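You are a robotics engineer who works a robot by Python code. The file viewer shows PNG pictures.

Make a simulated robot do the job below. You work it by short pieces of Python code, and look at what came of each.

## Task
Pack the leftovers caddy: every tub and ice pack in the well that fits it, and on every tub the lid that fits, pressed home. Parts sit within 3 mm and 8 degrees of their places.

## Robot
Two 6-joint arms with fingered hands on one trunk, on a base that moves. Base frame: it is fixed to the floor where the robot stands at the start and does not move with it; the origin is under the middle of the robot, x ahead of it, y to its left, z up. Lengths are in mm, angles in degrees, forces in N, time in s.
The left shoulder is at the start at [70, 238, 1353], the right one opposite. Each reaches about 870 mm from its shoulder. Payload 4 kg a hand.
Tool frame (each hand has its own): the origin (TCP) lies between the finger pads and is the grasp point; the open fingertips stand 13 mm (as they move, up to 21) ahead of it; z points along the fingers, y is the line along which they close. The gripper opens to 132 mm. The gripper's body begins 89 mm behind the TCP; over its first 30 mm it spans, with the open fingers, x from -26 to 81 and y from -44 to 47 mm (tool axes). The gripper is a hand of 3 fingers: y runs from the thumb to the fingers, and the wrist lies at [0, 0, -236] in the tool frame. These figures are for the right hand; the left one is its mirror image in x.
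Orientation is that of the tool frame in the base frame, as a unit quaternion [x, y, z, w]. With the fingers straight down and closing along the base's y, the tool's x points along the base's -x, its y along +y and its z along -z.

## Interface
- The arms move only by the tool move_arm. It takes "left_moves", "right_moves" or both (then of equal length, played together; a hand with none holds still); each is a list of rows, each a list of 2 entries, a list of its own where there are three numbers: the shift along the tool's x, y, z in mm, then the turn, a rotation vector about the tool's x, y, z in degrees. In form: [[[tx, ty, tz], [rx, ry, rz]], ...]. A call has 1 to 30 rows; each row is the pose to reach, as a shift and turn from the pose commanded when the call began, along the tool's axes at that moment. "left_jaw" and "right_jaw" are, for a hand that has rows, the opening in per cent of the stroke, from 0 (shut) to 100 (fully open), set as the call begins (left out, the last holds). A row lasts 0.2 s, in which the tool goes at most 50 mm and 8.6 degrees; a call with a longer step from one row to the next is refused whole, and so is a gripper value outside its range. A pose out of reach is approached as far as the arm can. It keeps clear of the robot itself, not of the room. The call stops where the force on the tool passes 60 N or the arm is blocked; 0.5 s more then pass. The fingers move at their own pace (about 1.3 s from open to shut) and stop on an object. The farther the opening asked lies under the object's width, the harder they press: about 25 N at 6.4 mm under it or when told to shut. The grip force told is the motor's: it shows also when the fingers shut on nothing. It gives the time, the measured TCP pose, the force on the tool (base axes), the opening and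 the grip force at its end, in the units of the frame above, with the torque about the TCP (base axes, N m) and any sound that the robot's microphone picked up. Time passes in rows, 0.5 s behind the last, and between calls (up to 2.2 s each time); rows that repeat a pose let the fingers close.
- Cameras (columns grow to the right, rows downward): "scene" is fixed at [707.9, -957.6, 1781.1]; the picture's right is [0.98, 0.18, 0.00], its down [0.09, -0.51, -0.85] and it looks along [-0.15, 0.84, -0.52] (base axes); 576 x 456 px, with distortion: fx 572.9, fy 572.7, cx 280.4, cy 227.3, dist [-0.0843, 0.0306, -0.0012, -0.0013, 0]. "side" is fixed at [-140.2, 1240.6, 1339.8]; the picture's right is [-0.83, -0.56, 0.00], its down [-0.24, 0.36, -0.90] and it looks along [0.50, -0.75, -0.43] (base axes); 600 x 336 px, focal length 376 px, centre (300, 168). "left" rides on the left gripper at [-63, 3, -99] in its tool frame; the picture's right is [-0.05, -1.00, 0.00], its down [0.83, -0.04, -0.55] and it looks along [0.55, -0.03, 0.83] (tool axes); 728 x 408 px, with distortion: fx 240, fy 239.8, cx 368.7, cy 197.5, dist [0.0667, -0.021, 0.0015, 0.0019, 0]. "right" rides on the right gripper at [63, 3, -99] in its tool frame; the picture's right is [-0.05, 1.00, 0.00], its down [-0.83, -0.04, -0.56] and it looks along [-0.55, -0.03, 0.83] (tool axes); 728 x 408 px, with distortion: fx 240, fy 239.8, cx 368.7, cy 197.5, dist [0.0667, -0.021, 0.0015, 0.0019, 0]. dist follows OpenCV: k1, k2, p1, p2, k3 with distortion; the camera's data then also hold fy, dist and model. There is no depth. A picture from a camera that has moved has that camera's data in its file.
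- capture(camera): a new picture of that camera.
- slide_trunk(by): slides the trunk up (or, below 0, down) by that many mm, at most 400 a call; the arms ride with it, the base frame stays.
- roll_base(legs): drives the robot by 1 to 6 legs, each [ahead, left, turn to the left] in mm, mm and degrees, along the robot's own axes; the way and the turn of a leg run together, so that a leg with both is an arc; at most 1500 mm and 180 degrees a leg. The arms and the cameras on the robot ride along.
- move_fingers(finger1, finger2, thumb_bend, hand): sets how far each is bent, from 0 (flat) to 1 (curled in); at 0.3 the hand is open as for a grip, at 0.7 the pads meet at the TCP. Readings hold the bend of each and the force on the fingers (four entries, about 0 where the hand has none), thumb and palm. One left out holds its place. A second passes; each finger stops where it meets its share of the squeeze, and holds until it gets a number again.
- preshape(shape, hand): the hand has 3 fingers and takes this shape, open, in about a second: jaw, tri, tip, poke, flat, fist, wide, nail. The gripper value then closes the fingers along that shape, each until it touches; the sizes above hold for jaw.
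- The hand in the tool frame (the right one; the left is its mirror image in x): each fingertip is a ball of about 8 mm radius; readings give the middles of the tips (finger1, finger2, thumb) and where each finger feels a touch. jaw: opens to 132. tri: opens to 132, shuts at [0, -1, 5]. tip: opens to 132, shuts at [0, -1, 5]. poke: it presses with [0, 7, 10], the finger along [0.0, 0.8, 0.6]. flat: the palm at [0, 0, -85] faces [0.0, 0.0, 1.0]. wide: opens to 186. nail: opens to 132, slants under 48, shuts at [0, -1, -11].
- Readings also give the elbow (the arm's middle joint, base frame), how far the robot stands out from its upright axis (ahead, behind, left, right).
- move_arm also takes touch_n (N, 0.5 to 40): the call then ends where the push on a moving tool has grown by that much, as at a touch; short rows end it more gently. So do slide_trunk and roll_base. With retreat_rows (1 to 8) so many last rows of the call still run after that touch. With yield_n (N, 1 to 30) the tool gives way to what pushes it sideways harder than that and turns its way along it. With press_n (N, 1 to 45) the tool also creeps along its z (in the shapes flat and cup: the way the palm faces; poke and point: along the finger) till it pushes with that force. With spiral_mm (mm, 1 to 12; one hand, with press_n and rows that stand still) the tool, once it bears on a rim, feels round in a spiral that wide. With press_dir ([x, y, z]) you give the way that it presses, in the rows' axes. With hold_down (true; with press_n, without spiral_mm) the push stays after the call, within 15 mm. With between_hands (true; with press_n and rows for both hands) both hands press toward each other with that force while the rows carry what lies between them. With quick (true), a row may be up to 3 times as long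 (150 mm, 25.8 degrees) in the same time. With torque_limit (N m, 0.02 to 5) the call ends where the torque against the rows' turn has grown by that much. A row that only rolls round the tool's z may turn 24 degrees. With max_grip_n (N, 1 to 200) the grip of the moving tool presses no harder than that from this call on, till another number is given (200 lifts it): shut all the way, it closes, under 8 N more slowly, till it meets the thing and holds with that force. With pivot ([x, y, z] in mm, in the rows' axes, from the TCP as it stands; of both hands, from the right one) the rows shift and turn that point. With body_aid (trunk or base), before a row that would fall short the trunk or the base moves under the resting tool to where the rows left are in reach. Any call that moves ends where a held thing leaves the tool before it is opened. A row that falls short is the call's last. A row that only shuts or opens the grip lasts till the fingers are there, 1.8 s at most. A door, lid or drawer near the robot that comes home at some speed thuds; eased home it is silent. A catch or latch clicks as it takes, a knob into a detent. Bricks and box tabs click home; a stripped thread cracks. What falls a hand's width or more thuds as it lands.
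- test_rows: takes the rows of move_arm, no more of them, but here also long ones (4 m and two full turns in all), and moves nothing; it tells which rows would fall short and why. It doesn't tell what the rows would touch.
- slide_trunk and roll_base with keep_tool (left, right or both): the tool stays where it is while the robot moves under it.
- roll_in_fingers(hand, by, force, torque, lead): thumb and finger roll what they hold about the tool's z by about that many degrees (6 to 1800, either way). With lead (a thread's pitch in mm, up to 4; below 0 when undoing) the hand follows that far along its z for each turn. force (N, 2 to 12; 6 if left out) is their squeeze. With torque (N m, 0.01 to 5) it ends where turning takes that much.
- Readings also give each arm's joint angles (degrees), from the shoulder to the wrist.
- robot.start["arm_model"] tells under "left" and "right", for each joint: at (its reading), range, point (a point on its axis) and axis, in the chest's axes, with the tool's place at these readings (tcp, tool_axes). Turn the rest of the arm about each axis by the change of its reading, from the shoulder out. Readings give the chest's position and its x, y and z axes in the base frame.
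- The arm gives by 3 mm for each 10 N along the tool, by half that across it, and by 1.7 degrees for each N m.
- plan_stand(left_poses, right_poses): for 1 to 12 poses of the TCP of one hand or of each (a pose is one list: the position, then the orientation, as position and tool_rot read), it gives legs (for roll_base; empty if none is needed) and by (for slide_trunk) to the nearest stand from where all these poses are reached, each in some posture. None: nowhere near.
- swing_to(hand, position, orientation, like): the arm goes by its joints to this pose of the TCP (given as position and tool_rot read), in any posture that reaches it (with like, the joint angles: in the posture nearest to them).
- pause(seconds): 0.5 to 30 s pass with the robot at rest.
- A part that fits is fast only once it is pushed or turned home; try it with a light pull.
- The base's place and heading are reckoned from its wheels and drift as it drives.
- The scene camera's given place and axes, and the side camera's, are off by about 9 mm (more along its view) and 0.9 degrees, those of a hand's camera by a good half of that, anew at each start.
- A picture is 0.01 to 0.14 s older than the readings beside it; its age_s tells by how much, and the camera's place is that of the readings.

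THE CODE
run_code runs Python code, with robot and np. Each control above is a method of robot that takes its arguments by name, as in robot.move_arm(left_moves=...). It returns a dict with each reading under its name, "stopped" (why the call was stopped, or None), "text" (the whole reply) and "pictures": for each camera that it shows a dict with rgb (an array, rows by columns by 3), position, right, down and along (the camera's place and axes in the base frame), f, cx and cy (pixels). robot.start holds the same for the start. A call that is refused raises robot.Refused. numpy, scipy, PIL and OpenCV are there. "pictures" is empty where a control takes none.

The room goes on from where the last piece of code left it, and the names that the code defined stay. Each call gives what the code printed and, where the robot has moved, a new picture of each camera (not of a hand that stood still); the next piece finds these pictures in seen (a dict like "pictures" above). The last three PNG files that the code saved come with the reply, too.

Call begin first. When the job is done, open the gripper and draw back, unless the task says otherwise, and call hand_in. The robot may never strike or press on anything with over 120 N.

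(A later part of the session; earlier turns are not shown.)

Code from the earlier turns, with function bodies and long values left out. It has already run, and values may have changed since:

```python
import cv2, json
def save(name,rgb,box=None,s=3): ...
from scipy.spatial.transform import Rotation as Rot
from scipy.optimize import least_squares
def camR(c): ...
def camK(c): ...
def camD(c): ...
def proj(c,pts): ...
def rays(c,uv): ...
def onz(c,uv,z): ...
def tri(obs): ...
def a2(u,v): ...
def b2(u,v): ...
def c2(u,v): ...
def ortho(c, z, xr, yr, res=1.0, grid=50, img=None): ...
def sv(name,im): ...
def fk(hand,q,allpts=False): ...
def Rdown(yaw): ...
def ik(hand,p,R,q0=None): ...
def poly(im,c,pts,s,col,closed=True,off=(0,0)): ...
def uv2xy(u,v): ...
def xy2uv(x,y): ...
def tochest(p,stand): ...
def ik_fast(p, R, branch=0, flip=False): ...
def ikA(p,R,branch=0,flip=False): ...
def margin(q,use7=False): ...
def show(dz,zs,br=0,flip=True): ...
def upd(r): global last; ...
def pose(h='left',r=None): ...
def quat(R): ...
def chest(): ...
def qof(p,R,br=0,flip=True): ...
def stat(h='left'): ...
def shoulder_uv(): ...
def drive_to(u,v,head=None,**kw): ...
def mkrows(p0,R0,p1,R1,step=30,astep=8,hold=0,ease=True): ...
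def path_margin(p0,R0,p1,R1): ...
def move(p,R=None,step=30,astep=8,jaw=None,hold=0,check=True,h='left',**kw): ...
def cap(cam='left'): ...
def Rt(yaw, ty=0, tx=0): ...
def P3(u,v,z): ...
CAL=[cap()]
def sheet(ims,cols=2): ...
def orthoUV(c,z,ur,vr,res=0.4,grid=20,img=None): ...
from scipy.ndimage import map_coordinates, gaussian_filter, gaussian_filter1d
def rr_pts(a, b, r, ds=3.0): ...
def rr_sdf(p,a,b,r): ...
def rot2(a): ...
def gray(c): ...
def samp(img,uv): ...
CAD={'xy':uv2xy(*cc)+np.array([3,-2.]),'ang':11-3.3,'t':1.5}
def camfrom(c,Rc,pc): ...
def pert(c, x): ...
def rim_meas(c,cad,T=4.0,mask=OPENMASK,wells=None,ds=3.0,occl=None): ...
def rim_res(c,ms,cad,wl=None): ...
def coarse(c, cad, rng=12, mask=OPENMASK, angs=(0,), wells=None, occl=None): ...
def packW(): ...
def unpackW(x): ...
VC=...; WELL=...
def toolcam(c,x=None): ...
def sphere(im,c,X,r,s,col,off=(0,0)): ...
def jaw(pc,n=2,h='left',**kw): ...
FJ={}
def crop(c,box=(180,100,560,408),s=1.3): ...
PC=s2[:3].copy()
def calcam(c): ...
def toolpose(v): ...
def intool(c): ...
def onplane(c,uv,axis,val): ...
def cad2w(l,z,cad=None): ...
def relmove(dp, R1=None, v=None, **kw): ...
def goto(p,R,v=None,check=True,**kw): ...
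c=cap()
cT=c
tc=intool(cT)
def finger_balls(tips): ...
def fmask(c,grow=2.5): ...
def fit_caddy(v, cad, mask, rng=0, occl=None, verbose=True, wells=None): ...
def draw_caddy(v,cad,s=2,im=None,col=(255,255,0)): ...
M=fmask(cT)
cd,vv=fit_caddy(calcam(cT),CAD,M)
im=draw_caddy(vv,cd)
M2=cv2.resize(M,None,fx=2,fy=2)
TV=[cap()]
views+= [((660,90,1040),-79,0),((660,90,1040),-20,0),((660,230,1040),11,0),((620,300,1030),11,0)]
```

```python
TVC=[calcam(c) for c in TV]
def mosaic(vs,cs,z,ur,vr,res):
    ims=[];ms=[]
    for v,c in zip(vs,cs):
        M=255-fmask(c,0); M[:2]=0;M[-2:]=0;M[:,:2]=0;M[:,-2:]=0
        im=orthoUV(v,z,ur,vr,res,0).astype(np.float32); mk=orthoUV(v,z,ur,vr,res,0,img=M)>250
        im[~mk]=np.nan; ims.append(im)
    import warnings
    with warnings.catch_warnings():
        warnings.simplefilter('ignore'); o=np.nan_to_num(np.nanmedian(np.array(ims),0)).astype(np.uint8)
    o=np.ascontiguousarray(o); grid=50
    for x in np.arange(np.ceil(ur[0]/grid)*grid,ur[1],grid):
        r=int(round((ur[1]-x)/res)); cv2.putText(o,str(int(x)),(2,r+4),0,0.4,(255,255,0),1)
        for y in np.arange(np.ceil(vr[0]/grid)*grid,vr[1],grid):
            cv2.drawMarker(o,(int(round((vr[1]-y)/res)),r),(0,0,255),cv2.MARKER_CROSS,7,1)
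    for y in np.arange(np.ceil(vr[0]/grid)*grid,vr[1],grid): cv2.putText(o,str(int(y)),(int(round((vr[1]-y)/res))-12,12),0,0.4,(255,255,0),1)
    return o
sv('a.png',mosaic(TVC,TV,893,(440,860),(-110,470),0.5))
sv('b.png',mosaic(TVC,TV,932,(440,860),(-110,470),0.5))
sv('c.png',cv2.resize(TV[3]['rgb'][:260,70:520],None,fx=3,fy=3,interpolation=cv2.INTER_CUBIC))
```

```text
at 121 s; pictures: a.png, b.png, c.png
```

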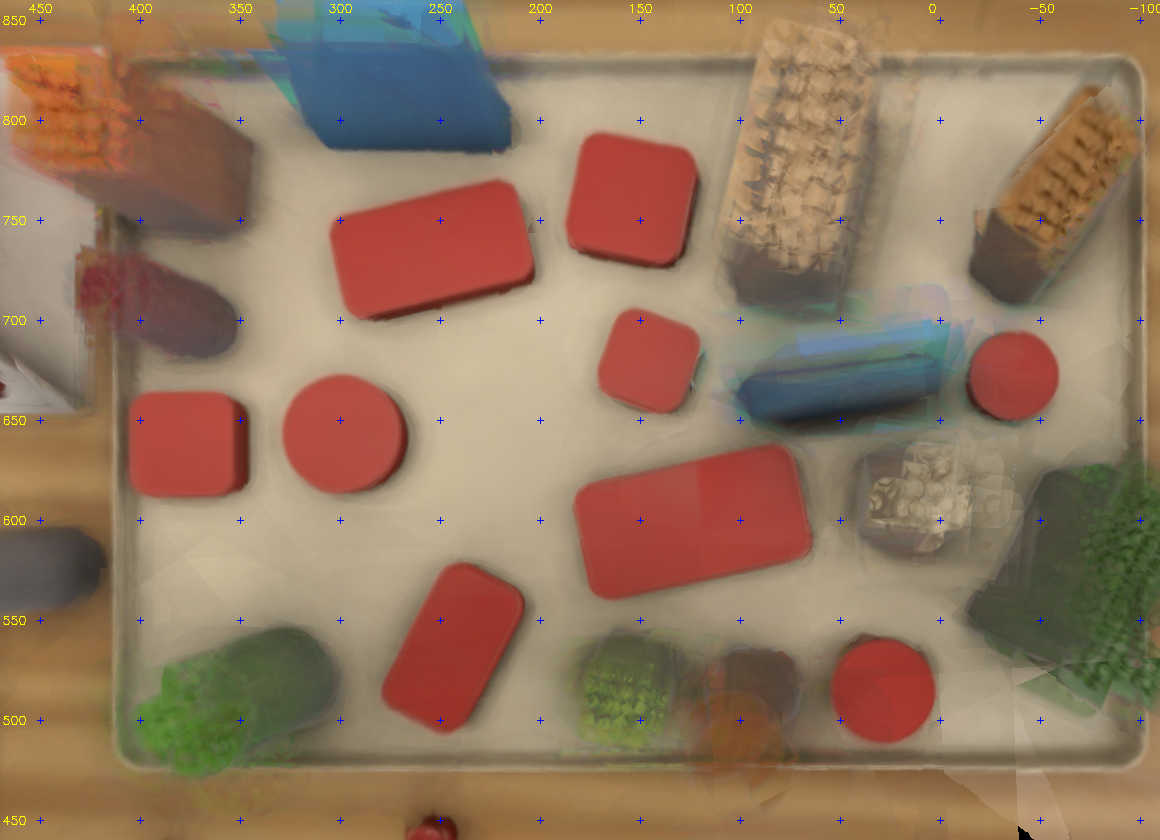

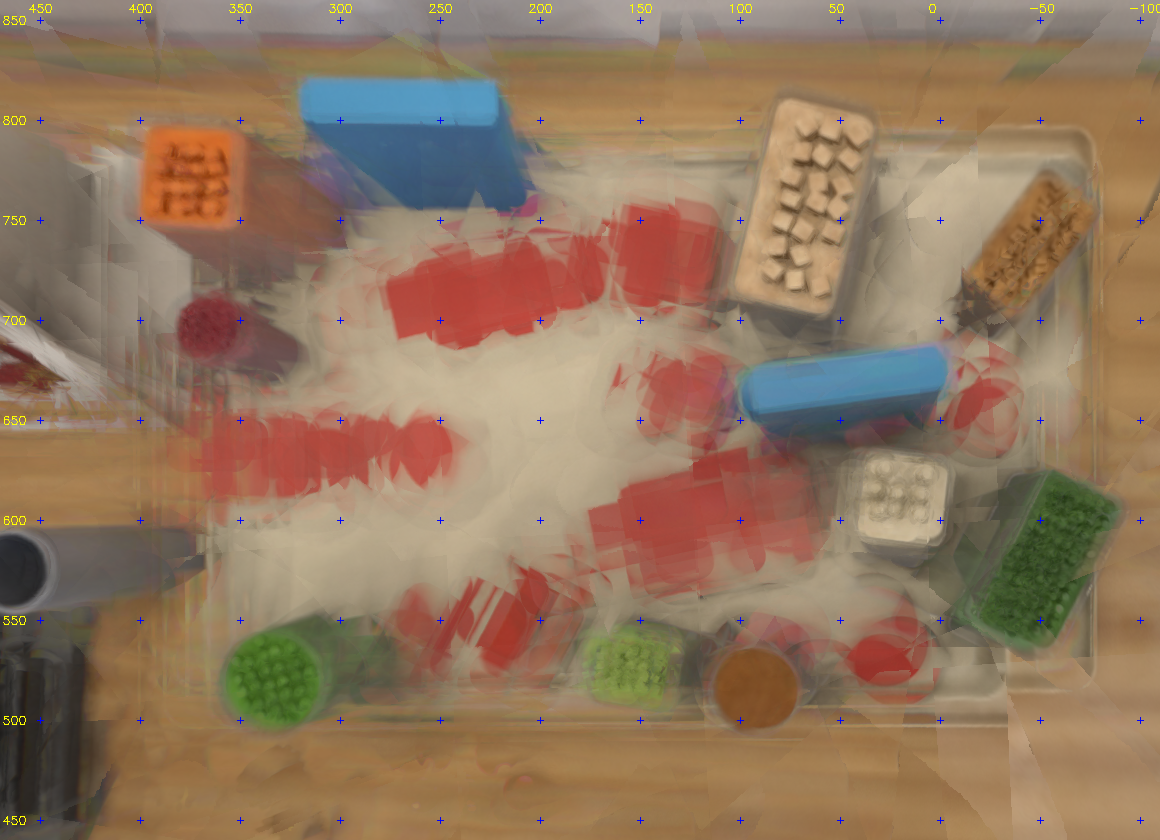

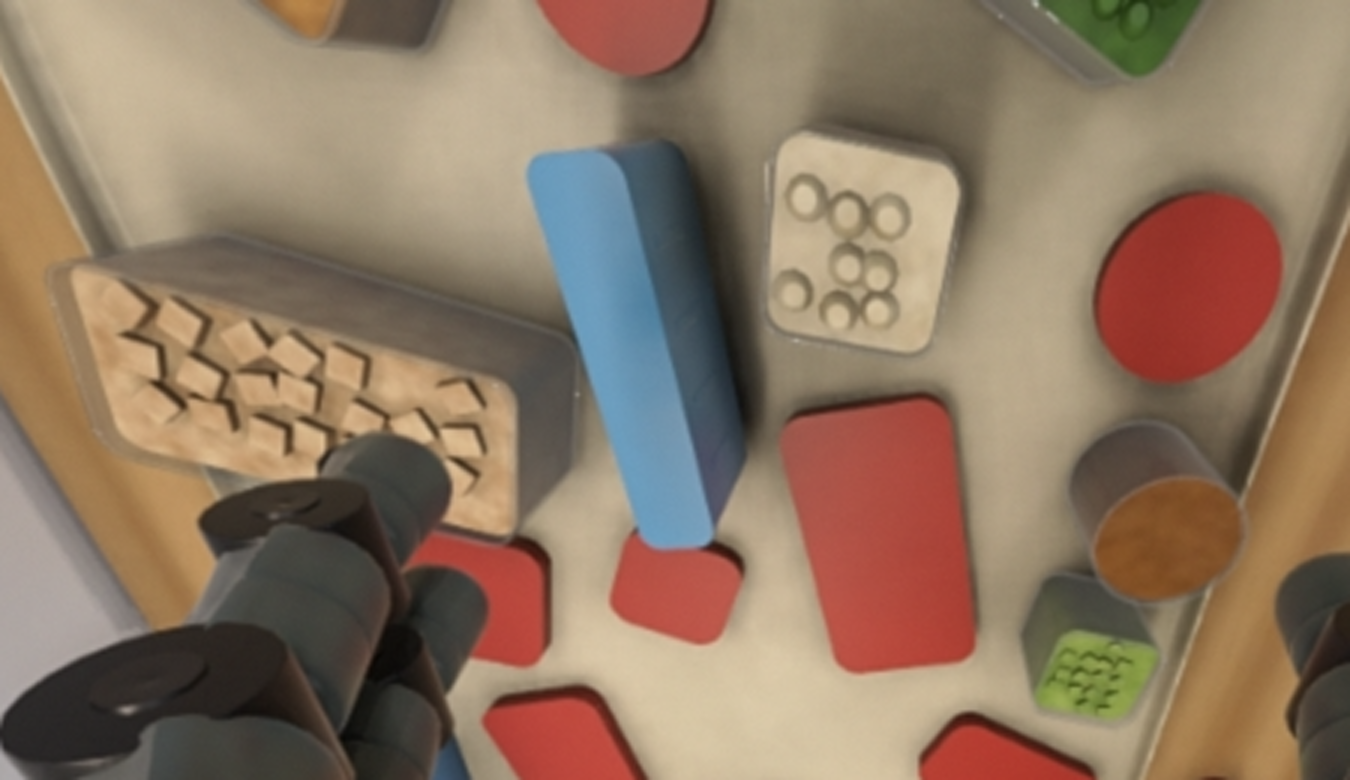

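```python
def zoom(c,box,s): return cv2.resize(c['rgb'][box[1]:box[3],box[0]:box[2]],None,fx=s,fy=s,interpolation=cv2.INTER_CUBIC)
sv('a.png',sheet([zoom(TV[2],(420,10,560,150),5),zoom(TV[4],(420,10,560,150),5),zoom(TV[5],(150,0,290,140),5),zoom(TV[1],(400,70,540,210),5)]))
```

```text
at 121 s; pictures: a.png
```

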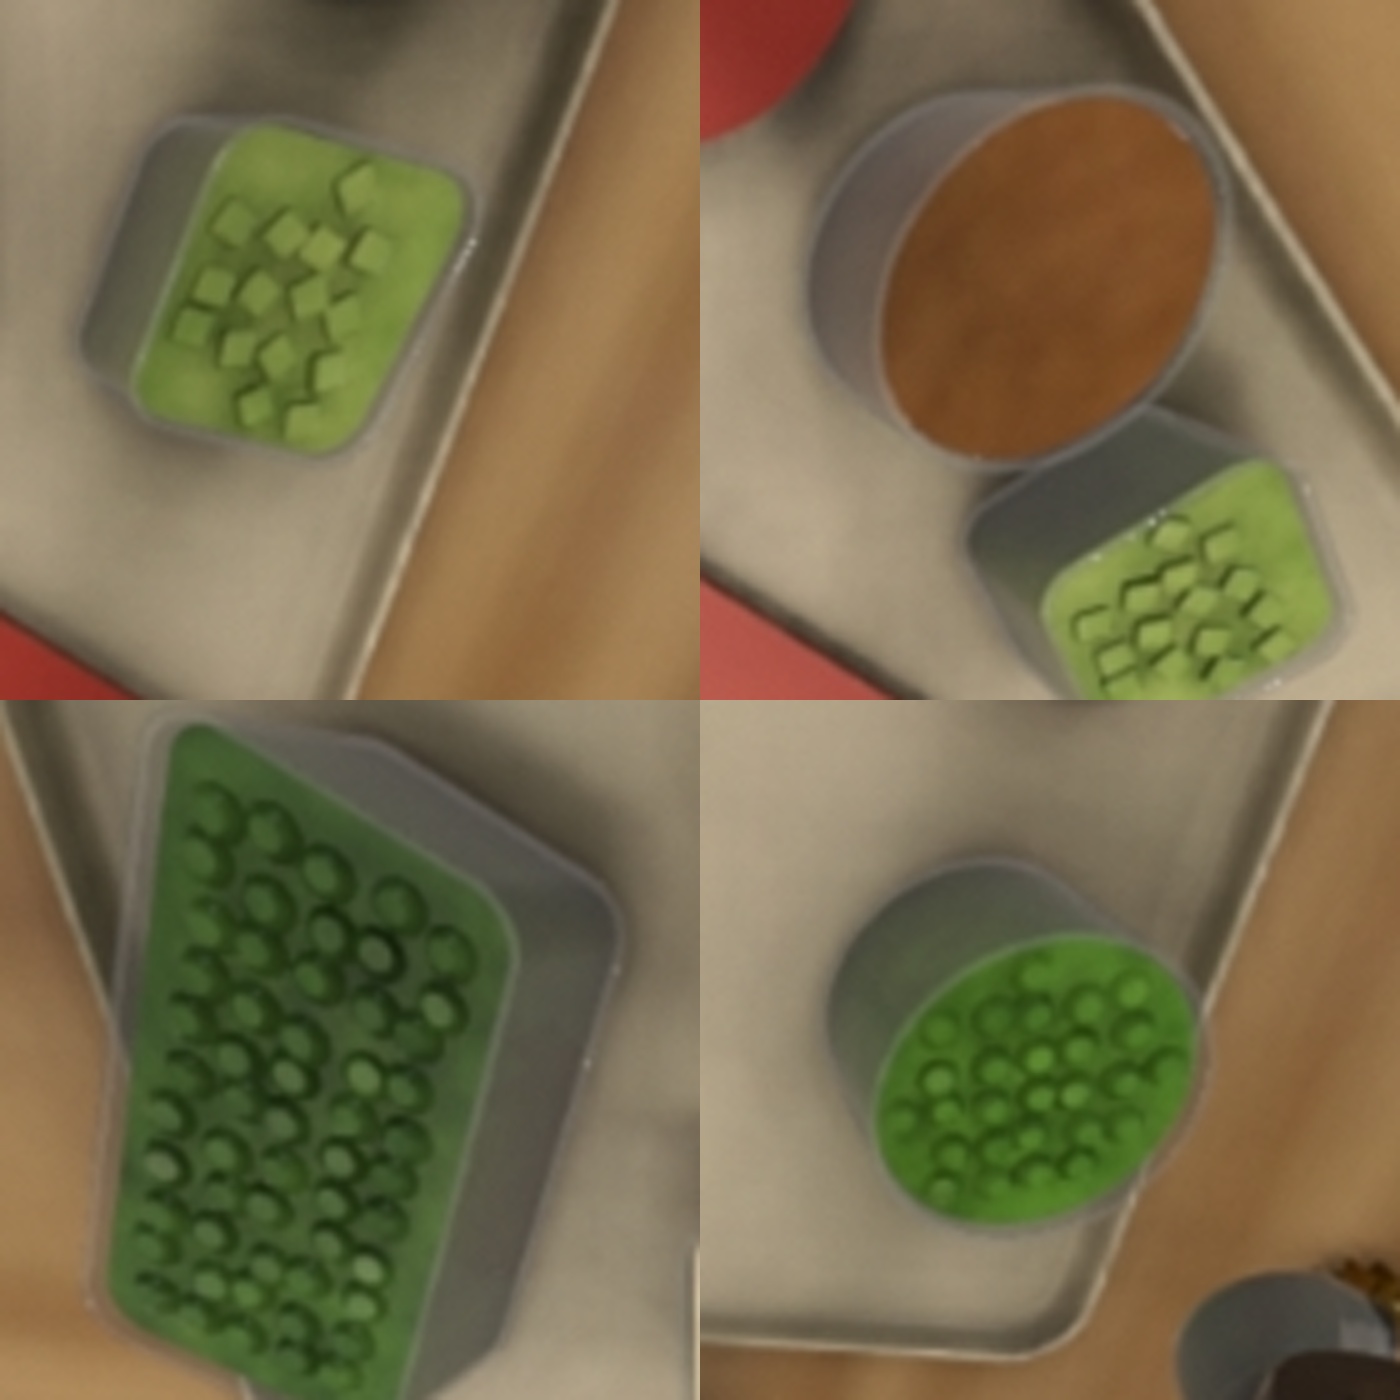

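```python
def rr_par(a,b,r,ds):
    p,n=rr_pts(a,b,r,ds); r=min(r,a,b); core=p-r*n
    f=np.c_[core[:,0]/max(a-r,1e-6),core[:,1]/max(b-r,1e-6)]
    return np.clip(f,-1,1),n
def o_local(o,f,n,lev):
    # lev: 0 bottom outer, 1 top outer, 2 rim inner, 3 food top
    ins=np.where(lev>=2,o.get('wall',0),0.)
    r=min(o['r'],o['a'],o['b'])
    xy=f*np.array([o['a']-r,o['b']-r])+n*(r-ins)[:,None]
    z=np.where(lev==0,-o['h'],np.where(lev==3,-o.get('fd',0),0.))
    return np.c_[xy,z]
def o_world(o,L): return L@o['R'].T+o['p']   # origin: middle of the top face
def Rz(a): return Rot.from_euler('z',a,degrees=True).as_matrix()
def yaw_of(o): return np.degrees(np.arctan2(o['R'][1,0],o['R'][0,0]))
def occluded(v,X,objs,grow=2.0):
    oc=np.zeros(len(X),bool)
    for o in objs:
        A=(X-o['p'])@o['R']; B=(v['position']-o['p'])@o['R']
        if B[2]<=0: continue
        for z in np.linspace(-o['h'],1,max(2,int(o['h']/4))):
            t=(z-A[:,2])/(B[2]-A[:,2]); Q=A+(B-A)*t[:,None]
            oc|=(t>-0.002)&(rr_sdf(Q[:,:2],o['a'],o['b'],min(o['r'],o['a'],o['b']))<grow)
    return oc
def frgb(v):
    if 'frgb' not in v: v['frgb']=gaussian_filter(v['rgb'].astype(np.float32),(0.5,0.5,0))
    return v['frgb']
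def o_meas(v,o,T,mask=None,others=(),ds=2.5,bottom=True):
    f,n=rr_par(o['a'],o['b'],o['r'],ds); N=len(f)
    top=o_local(o,f,n,np.ones(N)); B=(v['position']-o['p'])@o['R']
    near=((B[:2]-top[:,:2])*n).sum(1)>0
    if o['kind']=='tub': lev=np.r_[np.where(near,2,3),np.zeros(near.sum())]
    else: lev=np.r_[np.ones(N),np.zeros(near.sum())]
    F=np.vstack([f,f[near]]); Nn=np.vstack([n,n[near]]); nr=np.r_[near,near[near]]
    X=o_world(o,o_local(o,F,Nn,lev))
    q=(X-v['position'])@camR(v).T
    ok=(q[:,2]>15)&((q[:,0]**2+q[:,1]**2)<3*q[:,2]**2)
    if not bottom: ok&=lev>0
    if ok.sum()<3: return None
    F,Nn,lev,nr,X=F[ok],Nn[ok],lev[ok],nr[ok],X[ok]
    uv=proj(v,X); n3=np.c_[Nn,np.zeros(len(Nn))]@o['R'].T; t3=np.cross(o['R'][:,2],n3)
    tg=proj(v,X+t3*.5)-uv; tg/=np.linalg.norm(tg,axis=1)[:,None]; ni=np.c_[tg[:,1],-tg[:,0]]
    ni*=np.sign(((proj(v,X+n3*.5)-uv)*ni).sum(1))[:,None]
    sw=np.abs(((proj(v,o_world(o,o_local(o,F,Nn,np.zeros(len(F)))))-proj(v,o_world(o,o_local(o,F,Nn,np.ones(len(F))))))*ni).sum(1))
    ts=np.arange(-T-2,T+2.01,.25); G=uv[:,None]+ni[:,None]*ts[None,:,None]
    H,W=v['rgb'].shape[:2]
    ok=(G[...,0].min(1)>1)&(G[...,0].max(1)<W-2)&(G[...,1].min(1)>1)&(G[...,1].max(1)<H-2)
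    if mask is not None: ok&=samp(mask,G).max(1)<1
    if len(others): ok&=~occluded(v,X,others)
    ok&=~(nr&(sw<(3 if o['kind']=='tub' else 2.5))&((lev==1)|(o['kind']=='tub')))
    if ok.sum()<3: return None
    F,Nn,lev,nr,uv,ni,tg,G=[a[ok] for a in (F,Nn,lev,nr,uv,ni,tg,G)]
    I=frgb(v); pr=np.stack([sum(samp(I[...,k],G+s*tg[:,None]) for s in (-1,0,1))/3 for k in range(3)],-1)
    pr=gaussian_filter1d(pr,1.5,axis=1); gr=np.gradient(pr,axis=1)/.25
    tn=(nr&(lev==1))[:,None]
    if o['kind']=='lid':
        ch=np.gradient(pr[...,0]-pr[...,1],axis=1)/.25
        s=np.where(tn,-gr[...,0],np.where((lev==0)[:,None],gr[...,1]*1.0,-ch))
    elif o['kind']=='ice':
        ch=np.gradient(pr[...,2]-pr[...,0],axis=1)/.25
        s=np.where(tn,-gr[...,1],-ch)
    else:
        fc=np.array(o['col'],float); u=fc-fc.mean(); u/=np.linalg.norm(u)
        s=np.where((lev==0)[:,None],gr.mean(-1)*1.5,-(gr@u)*1.5-o.get('lum',0.0)*gr.mean(-1))
    sw_=s*np.exp(-0.5*(ts/(T*.9))**2)[None]; sw_[:,np.abs(ts)>T]=-1
    j=np.argmax(sw_,1); i=np.arange(len(j))
    for _ in range(4):
        j=np.clip(j+(s[i,j+1]>s[i,j])*1-(s[i,j-1]>s[i,j])*1,1,len(ts)-2)
    y0,y1,y2=s[i,j-1],s[i,j],s[i,j+1]
    ok=(y1>=y0)&(y1>=y2)&(y1>3)
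    d=ts[j]+.25*0.5*(y0-y2)/(y0-2*y1+y2-1e-9)
    wgt=np.minimum(1,y1/12)*np.where(lev==0,0.4,1)
    if ok.sum()<3: return None
    return dict(F=F[ok],N=Nn[ok],lev=lev[ok],e=(uv+ni*d[:,None])[ok],ni=ni[ok],w=wgt[ok])
def o_res(v,o,ms):
    return ((proj(v,o_world(o,o_local(o,ms['F'],ms['N'],ms['lev'])))-ms['e'])*ms['ni']).sum(1)*ms['w']
PARS=['x','y','z','yaw','rx','ry','a','b','r','h','fd']
def o_apply(o,keys,x):
    d=dict(o); g=dict(zip(keys,x))
    d['p']=o['p']+np.array([g.get(k,0) for k in 'xyz'])
    d['R']=Rot.from_rotvec(np.radians([g.get('rx',0),g.get('ry',0),g.get('yaw',0)])).as_matrix()@o['R']
    for k in ('a','b','r','h','fd'):
        if k in g: d[k]=o[k]+g[k]
    if 'a' in g and o['shape']!='rect': d['b']=d['a']
    if o['shape']=='rnd': d['r']=d['a']
    return d
def o_fit(vs,masks,o,sig,Ts=(6,3,2),others=(),bottom=True,verbose=False):
    keys=[k for k in sig if not (o['shape']=='rnd' and k in('yaw','b','r')) and not (o['shape']=='sq' and k=='b')]
    s=np.array([sig[k] for k in keys],float); x=np.zeros(len(keys))
    for T in Ts:
        oc=o_apply(o,keys,x); MS=[(v,o_meas(v,oc,T,m_,others,bottom=bottom)) for v,m_ in zip(vs,masks)]; MS=[a for a in MS if a[1]]
        if not MS: return None
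        def f(x):
            oc=o_apply(o,keys,x); return np.concatenate([o_res(v,oc,ms) for v,ms in MS]+[x/s*0.5])
        r=least_squares(f,x,loss='cauchy' if T<=3 else 'soft_l1',f_scale=0.4 if T<=3 else 1.0); x=r.x
    oc=o_apply(o,keys,x); oc['n']=len(r.fun)-len(keys); oc['med']=float(np.median(np.abs(r.fun))); oc['ms']=MS
    oc['sd']=dict(zip(keys,np.sqrt(np.diag(np.linalg.pinv(r.jac.T@r.jac)))*0.5))
    return oc
def o_draw(im,v,o,s,col=(255,255,0),off=(0,0),bottom=True):
    f,n=rr_par(o['a'],o['b'],o['r'],2.5)
    for lev in ([1,0] if bottom else [1]):
        X=o_world(o,o_local(o,f,n,np.full(len(f),lev))); q=(X-v['position'])@camR(v).T
        if (q[:,2]>10).all() and ((q[:,0]**2+q[:,1]**2)<4*q[:,2]**2).all(): poly(im,v,X,s,col if lev else (0,255,255),True,off)
def mk(kind,shape,u,v,z,ang,a,b,r,h,**kw): return dict(kind=kind,shape=shape,p=P3(u,v,z),R=Rz(11+ang),a=a,b=b,r=r,h=h,**kw)
OB={}
for k,(sh_,u,v,ang,a,b) in {'sqM':('sq',638,378,0,26,26),'rndL':('rnd',643,299,0,29,29),'rectM':('rect',735,254,-76,48,26),'sqL':('sq',761,155,-11,29,29),'sqS':('sq',680,146,-20,22,22),'rectL':('rect',599,124,-77,56,29),'rectS':('rect',536,244,-29,40,22),'rndM':('rnd',515,28,0,25.5,25.5),'rndS':('rnd',672,-37,0,22,22)}.items():
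    OB['lid_'+k]=mk('lid',sh_,u,v,893,ang,a,b,a if sh_=='rnd' else 10,7)
for k,(sh_,u,v,z,ang,a,b,col,lum) in {'sqL':('sq',771,374,935,0,26,26,(200,100,30),0),'rndS':('rnd',697,367,930,0,19,19,(110,30,40),0),'rndL':('rnd',520,333,935,0,26,26,(70,130,30),0),'sqS':('sq',525,153,928,-4,19,19,(140,170,70),0),'rndM':('rnd',516,92,935,0,22.5,22.5,(130,75,30),0),'sqM':('sq',611,18,935,-7,22.5,22.5,(190,175,140),.5),'rectM':('rect',580,-52,940,-31,45,22.5,(50,90,40),0),'rectS':('rect',742,-48,928,-35,37,19,(160,110,55),0.2),'rectL':('rect',757,68,935,-12,52.5,26,(200,160,115),.3)}.items():
    OB['tub_'+k]=mk('tub',sh_,u,v,z,ang,a,b,a if sh_=='rnd' else 7.5,z-886,wall=1.5,fd=3,col=col,lum=lum)
OB['ice_far']=mk('ice','rect',809,270,935,89,48.5,10,5.5,49); OB['ice_mid']=mk('ice','rect',669,47,936,-83,48.5,10,5.5,50)
TM=[fmask(c,1.5) for c in TV]
def desc(k,o): print('%-10s'%k,'uv',xy2uv(*o['p'][:2]),'z %.1f'%o['p'][2],'ang %.1f'%(yaw_of(o)-11),'size %.1f x %.1f r %.1f h %.1f z0 %.1f fd %.1f'%(2*o['a'],2*o['b'],o['r'],o['h'],o['p'][2]-o['h'],o.get('fd',0)),'n',o.get('n'),'med %.2f'%o.get('med',0))
for k in OB:
    sig=dict(x=10,y=10,z=10,yaw=10,a=2,b=2,r=2,h=10)
    if OB[k]['kind']=='tub': sig['fd']=1
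    OB[k]=o_fit(TVC,TM,OB[k],sig,(7,5,3,2),[o for kk,o in OB.items() if kk!=k]); desc(k,OB[k])
```

```text
lid_sqM    uv [638.24 380.02] z 892.3 ang 0.5 size 52.1 x 52.1 r 11.5 h 8.8 z0 883.5 fd 0.0 n 1184 med 0.29
lid_rndL   uv [643.51 300.38] z 892.0 ang -0.0 size 58.8 x 58.8 r 29.4 h 8.6 z0 883.4 fd 0.0 n 1262 med 0.34
lid_rectM  uv [736.55 254.96] z 892.7 ang -76.5 size 97.0 x 51.6 r 11.1 h 8.5 z0 884.3 fd 0.0 n 1685 med 0.33
lid_sqL    uv [762.85 155.23] z 891.3 ang -11.9 size 59.3 x 59.3 r 11.9 h 8.4 z0 882.9 fd 0.0 n 1156 med 0.28
lid_sqS    uv [680.46 145.94] z 892.6 ang -20.5 size 44.9 x 44.9 r 11.4 h 8.8 z0 883.8 fd 0.0 n 920 med 0.32
lid_rectL  uv [599.28 123.84] z 891.9 ang -77.8 size 113.7 x 60.8 r 12.7 h 7.5 z0 884.4 fd 0.0 n 1557 med 0.39
lid_rectS  uv [535.61 244.98] z 891.4 ang -27.6 size 82.8 x 45.2 r 11.8 h 7.7 z0 883.6 fd 0.0 n 1228 med 0.29
lid_rndM   uv [514.25  28.74] z 892.1 ang -0.0 size 52.0 x 52.0 r 26.0 h 8.0 z0 884.1 fd 0.0 n 387 med 0.30
lid_rndS   uv [672.32 -36.59] z 893.6 ang -0.0 size 44.0 x 44.0 r 22.0 h 8.6 z0 885.0 fd 0.0 n 379 med 0.30
tub_sqL    uv [773.5  380.17] z 933.1 ang -3.7 size 54.9 x 54.9 r 10.9 h 47.7 z0 885.4 fd 4.9 n 976 med 0.39
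tub_rndS   uv [701.11 378.16] z 924.3 ang -0.0 size 39.5 x 39.5 r 19.7 h 38.5 z0 885.8 fd 3.6 n 803 med 0.40
tub_rndL   uv [518.25 335.46] z 932.1 ang -0.0 size 53.4 x 53.4 r 26.7 h 46.4 z0 885.7 fd 3.5 n 924 med 0.33
tub_sqS    uv [521.59 154.94] z 924.1 ang -9.7 size 40.0 x 40.0 r 8.4 h 37.0 z0 887.2 fd 3.3 n 776 med 0.41
tub_rndM   uv [513.12  93.69] z 927.3 ang -0.0 size 46.2 x 46.2 r 23.1 h 39.8 z0 887.4 fd 0.3 n 515 med 0.39
tub_sqM    uv [611.1   17.15] z 928.2 ang -6.5 size 47.6 x 47.6 r 9.0 h 42.2 z0 886.0 fd 4.4 n 764 med 0.46
tub_rectM  uv [578.25 -57.87] z 929.1 ang -26.8 size 91.8 x 46.7 r 9.0 h 41.8 z0 887.3 fd 3.2 n 680 med 0.34
tub_rectS  uv [747.63 -50.47] z 924.8 ang -38.1 size 79.3 x 39.6 r 11.0 h 36.7 z0 888.1 fd 5.8 n 333 med 0.29
tub_rectL  uv [760.01  67.83] z 929.9 ang -13.3 size 109.9 x 54.6 r 10.2 h 47.8 z0 882.1 fd 3.1 n 1402 med 0.40
ice_far    uv [800.9  266.72] z 940.4 ang 89.4 size 100.6 x 21.7 r 6.2 h 54.2 z0 886.2 fd 0.0 n 1172 med 0.18
ice_mid    uv [666.83  48.96] z 940.9 ang -82.6 size 98.1 x 21.7 r 6.5 h 55.1 z0 885.9 fd 0.0 n 1120 med 0.23
at 121 s; pictures: none, as the robot has not moved
```

```python
TX=[np.zeros(6) for c in TV]; TV0=[calcam(c) for c in TV]
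for v in TV0: frgb(v)
for it in range(4):
    for i in range(len(TV)):
        MS=[(o,o_meas(TVC[i],o,2,TM[i],[oo for kk,oo in OB.items() if kk!=k])) for k,o in OB.items()]; MS=[a for a in MS if a[1]]
        r=least_squares(lambda x:np.concatenate([o_res(pert(TV0[i],x),o,ms)*(0.4 if o['kind']=='tub' else 1) for o,ms in MS]+[x[:3]/0.7*2,x[3:]/0.07*2]),TX[i],loss='soft_l1',f_scale=.4)
        TX[i]=r.x; TVC[i]=pert(TV0[i],r.x)
    for k in OB:
        sig=dict(x=10,y=10,z=10,yaw=10,a=2,b=2,r=2,h=10)
        if OB[k]['kind']=='tub': sig['fd']=1
        OB[k]=o_fit(TVC,TM,OB[k],sig,(2.5,),[o for kk,o in OB.items() if kk!=k])
for k in OB: desc(k,OB[k])
print(np.array(TX))
ims=[]
for i in (3,10,5,8):
    im=cv2.resize(TV[i]['rgb'][:300],None,fx=2,fy=2,interpolation=cv2.INTER_CUBIC)
    for o in OB.values(): o_draw(im,TVC[i],o,2)
    ims.append(im)
sv('a.png',np.vstack(ims[:2])); sv('b.png',np.vstack(ims[2:]))
```

```text
lid_sqM    uv [638.3  379.99] z 892.3 ang 0.3 size 52.1 x 52.1 r 11.3 h 8.8 z0 883.5 fd 0.0 n 1181 med 0.07
lid_rndL   uv [643.35 300.17] z 892.2 ang -0.0 size 58.7 x 58.7 r 29.3 h 8.6 z0 883.7 fd 0.0 n 1265 med 0.05
lid_rectM  uv [736.65 255.16] z 892.4 ang -76.4 size 96.5 x 51.8 r 11.1 h 8.4 z0 884.0 fd 0.0 n 1688 med 0.05
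lid_sqL    uv [761.81 155.29] z 892.6 ang -11.7 size 58.8 x 58.8 r 11.2 h 8.4 z0 884.2 fd 0.0 n 1247 med 0.06
lid_sqS    uv [680.21 146.05] z 892.5 ang -20.4 size 44.9 x 44.9 r 11.0 h 8.4 z0 884.1 fd 0.0 n 924 med 0.06
lid_rectL  uv [599.45 123.9 ] z 892.4 ang -77.9 size 112.8 x 58.9 r 11.1 h 8.6 z0 883.8 fd 0.0 n 1567 med 0.08
lid_rectS  uv [536.01 244.64] z 892.1 ang -27.7 size 80.9 x 45.0 r 11.0 h 8.4 z0 883.7 fd 0.0 n 1263 med 0.06
lid_rndM   uv [514.16  28.97] z 892.6 ang -0.0 size 51.8 x 51.8 r 25.9 h 8.6 z0 884.0 fd 0.0 n 400 med 0.06
lid_rndS   uv [672.47 -36.85] z 893.2 ang -0.0 size 44.7 x 44.7 r 22.3 h 8.6 z0 884.6 fd 0.0 n 369 med 0.07
tub_sqL    uv [773.35 379.8 ] z 933.1 ang -4.0 size 54.6 x 54.6 r 10.7 h 47.2 z0 885.9 fd 4.6 n 982 med 0.23
tub_rndS   uv [701.34 378.01] z 924.4 ang -0.0 size 39.6 x 39.6 r 19.8 h 38.1 z0 886.3 fd 3.6 n 822 med 0.23
tub_rndL   uv [518.85 335.13] z 931.8 ang -0.0 size 53.4 x 53.4 r 26.7 h 45.6 z0 886.2 fd 2.9 n 937 med 0.15
tub_sqS    uv [521.26 154.34] z 924.3 ang -9.9 size 40.1 x 40.1 r 8.6 h 36.9 z0 887.4 fd 3.3 n 760 med 0.20
tub_rndM   uv [512.96  93.73] z 928.6 ang -0.0 size 46.8 x 46.8 r 23.4 h 40.5 z0 888.1 fd 2.0 n 529 med 0.18
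tub_sqM    uv [610.92  17.62] z 929.3 ang -6.7 size 47.1 x 47.1 r 8.6 h 42.3 z0 886.9 fd 4.8 n 711 med 0.21
tub_rectM  uv [578.1  -57.67] z 929.3 ang -27.0 size 91.6 x 46.9 r 8.9 h 41.7 z0 887.7 fd 3.8 n 738 med 0.17
tub_rectS  uv [746.98 -50.25] z 920.5 ang -38.2 size 74.1 x 39.2 r 9.5 h 33.8 z0 886.7 fd -1.6 n 317 med 0.15
tub_rectL  uv [759.4   68.46] z 927.9 ang -13.5 size 107.0 x 53.5 r 8.6 h 49.4 z0 878.6 fd -0.6 n 1349 med 0.17
ice_far    uv [802.26 266.74] z 939.3 ang 89.3 size 99.2 x 21.9 r 6.6 h 54.6 z0 884.7 fd 0.0 n 1129 med 0.07
ice_mid    uv [667.21  49.11] z 939.5 ang -82.6 size 99.4 x 21.9 r 6.5 h 55.0 z0 884.4 fd 0.0 n 1171 med 0.07
[[-0.47 -0.4  -1.14 -0.01  0.01 -0.02]
 [-0.66 -0.98 -0.46  0.01 -0.04  0.01]
 [-1.53 -0.46 -1.36 -0.03 -0.01  0.04]
 [-0.18  0.14  0.31 -0.01  0.1  -0.09]
 [ 0.03 -0.65 -0.98  0.01  0.03 -0.08]
 [ 0.94  0.2  -0.23 -0.04 -0.11 -0.04]
 [ 0.69 -0.55 -0.2   0.02 -0.08  0.  ]
 [ 0.05 -0.5  -0.41 -0.   -0.13 -0.03]
 [ 0.05 -0.08 -1.29 -0.08 -0.12  0.02]
 [ 0.49 -0.15 -1.53  0.01 -0.01  0.08]
 [ 0.27 -0.8  -0.52 -0.05 -0.02 -0.11]
 [-0.37  1.1  -0.49 -0.02  0.09 -0.03]
 [-0.65  0.09 -0.11  0.07 -0.06  0.02]
 [ 0.5  -0.82 -0.85  0.   -0.   -0.03]
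 [ 0.36 -0.69 -1.36  0.03  0.02 -0.08]]
at 121 s; pictures: a.png, b.png
```

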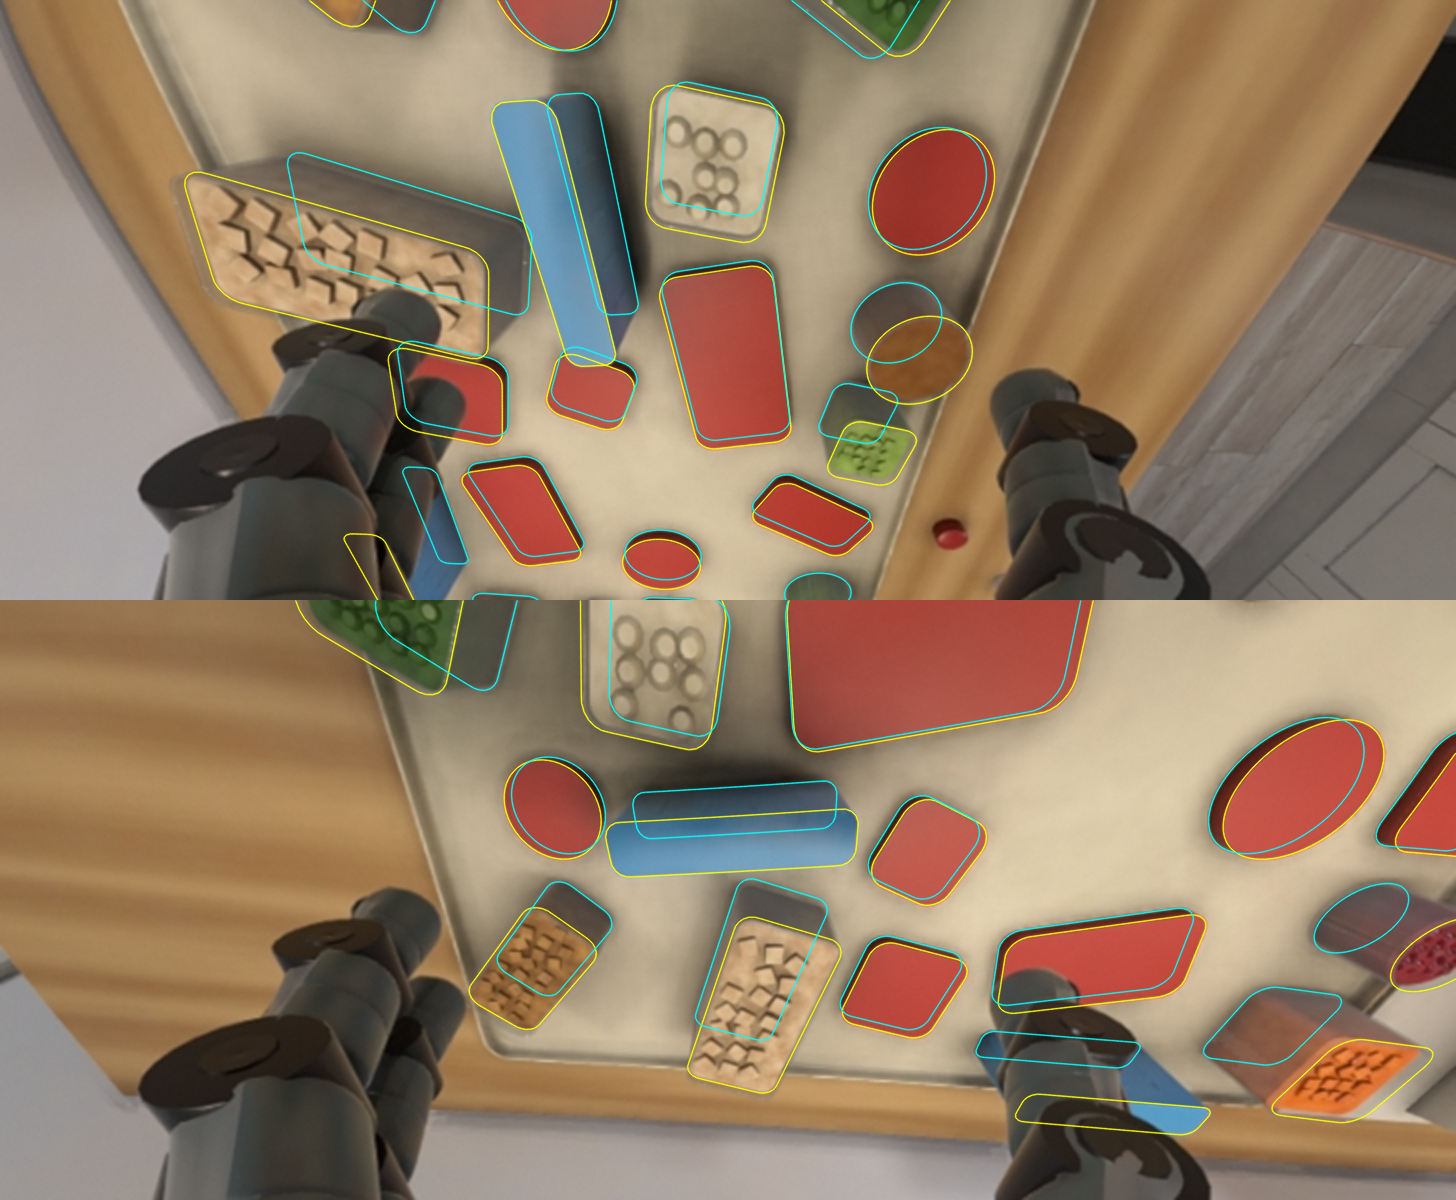

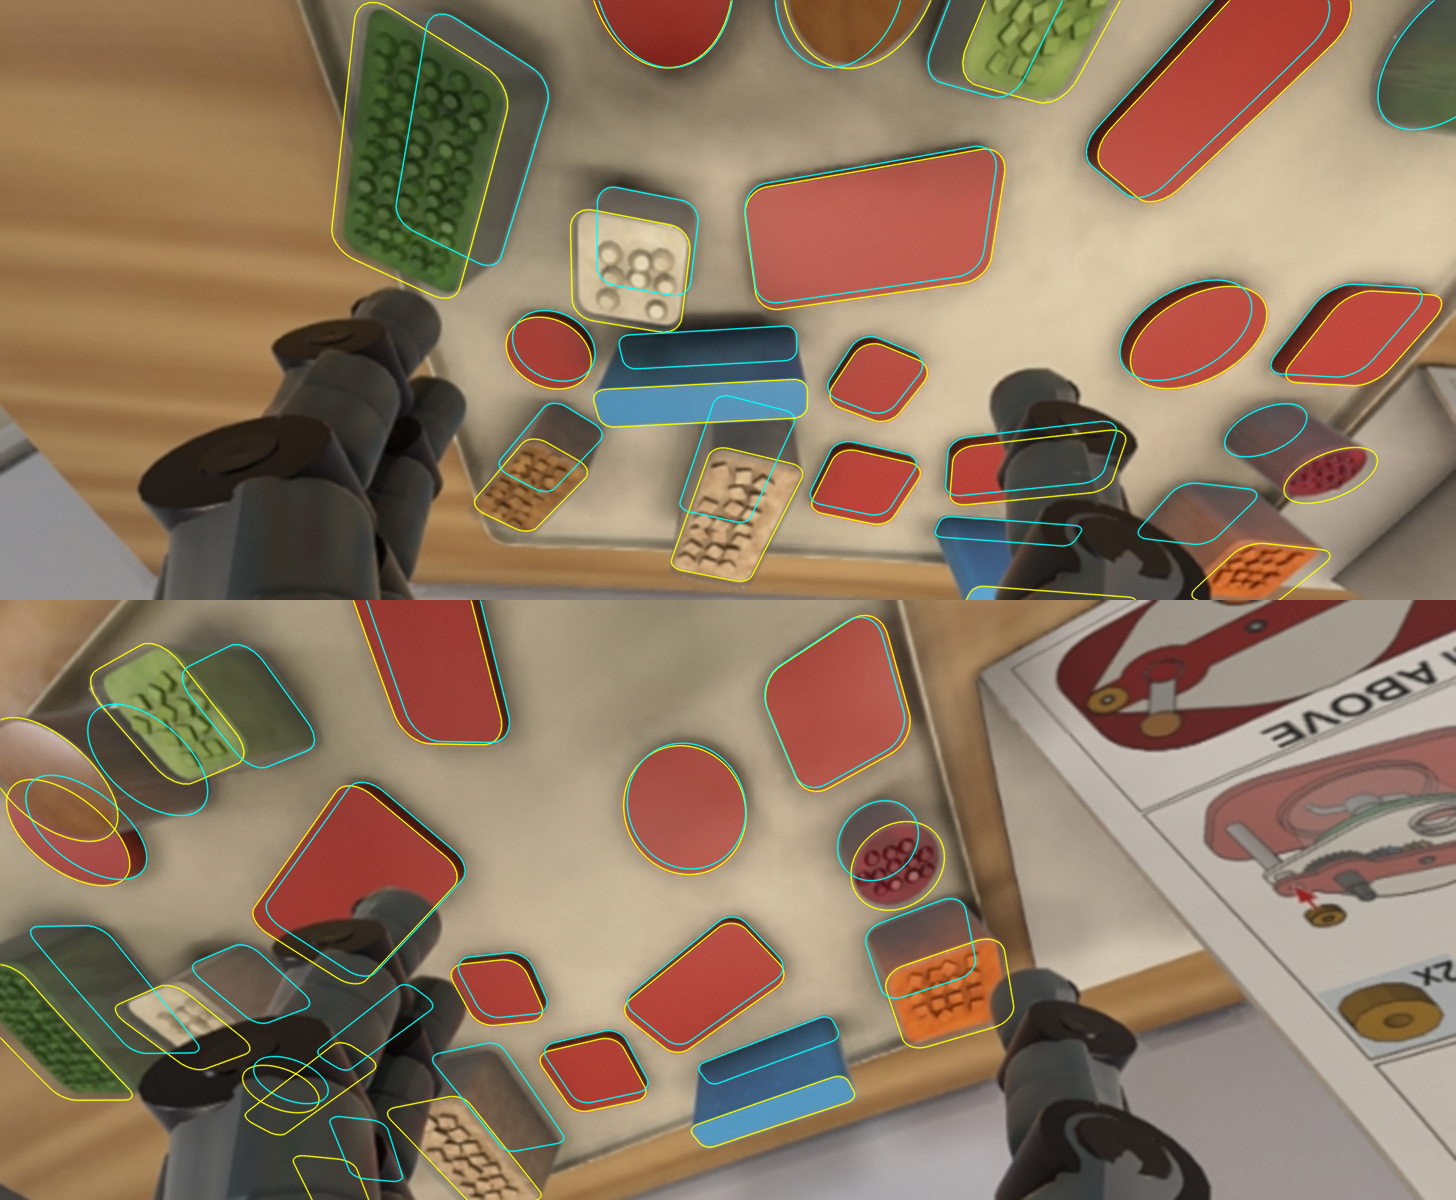

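```python
pl=dict(kind='ice',shape='rect',p=cad2w([0,4.6],885),R=Rz(CAD['ang']),a=108.,b=180.,r=12.,h=3.)
CM=[fmask(c,1.5) for c in CAL]
pl=o_fit(VC,CM,pl,dict(x=10,y=10,z=5,yaw=2,a=10,b=10,r=3),(8,5,3,2),bottom=False); desc('plate',pl)
print(rot2(-CAD['ang'])@(pl['p'][:2]-CAD['xy']))
def gridzoom(c,box,s):
    im=zoom(c,box,s).copy()
    for x in range((box[0]//20+1)*20,box[2],20):
        cv2.putText(im,str(x),(int((x-box[0]+.5)*s)-10,10),0,0.35,(255,255,0),1)
        for y in range((box[1]//20+1)*20,box[3],20): cv2.drawMarker(im,(int((x-box[0]+.5)*s),int((y-box[1]+.5)*s)),(0,0,255),cv2.MARKER_CROSS,5,1)
    for y in range((box[1]//20+1)*20,box[3],20): cv2.putText(im,str(y),(0,int((y-box[1]+.5)*s)+4),0,0.35,(255,255,0),1)
    return im
sv('a.png',np.hstack([gridzoom(TV[8],(460,0,728,300),2.6),gridzoom(TV[1],(160,108,428,408),2.6)]))
sv('b.png',np.hstack([gridzoom(TV[7],(400,150,628,408),3),gridzoom(TV[6],(500,150,728,408),3)]))
sv('c.png',gridzoom(seen['scene'],(260,80,400,240),6))
```

```text
plate      uv [472.14 696.  ] z 887.8 ang -2.8 size 227.3 x 365.8 r 14.3 h 3.0 z0 884.8 fd 0.0 n 3304 med 0.09
[1.35 4.61]
at 121 s; pictures: a.png, b.png, c.png
```

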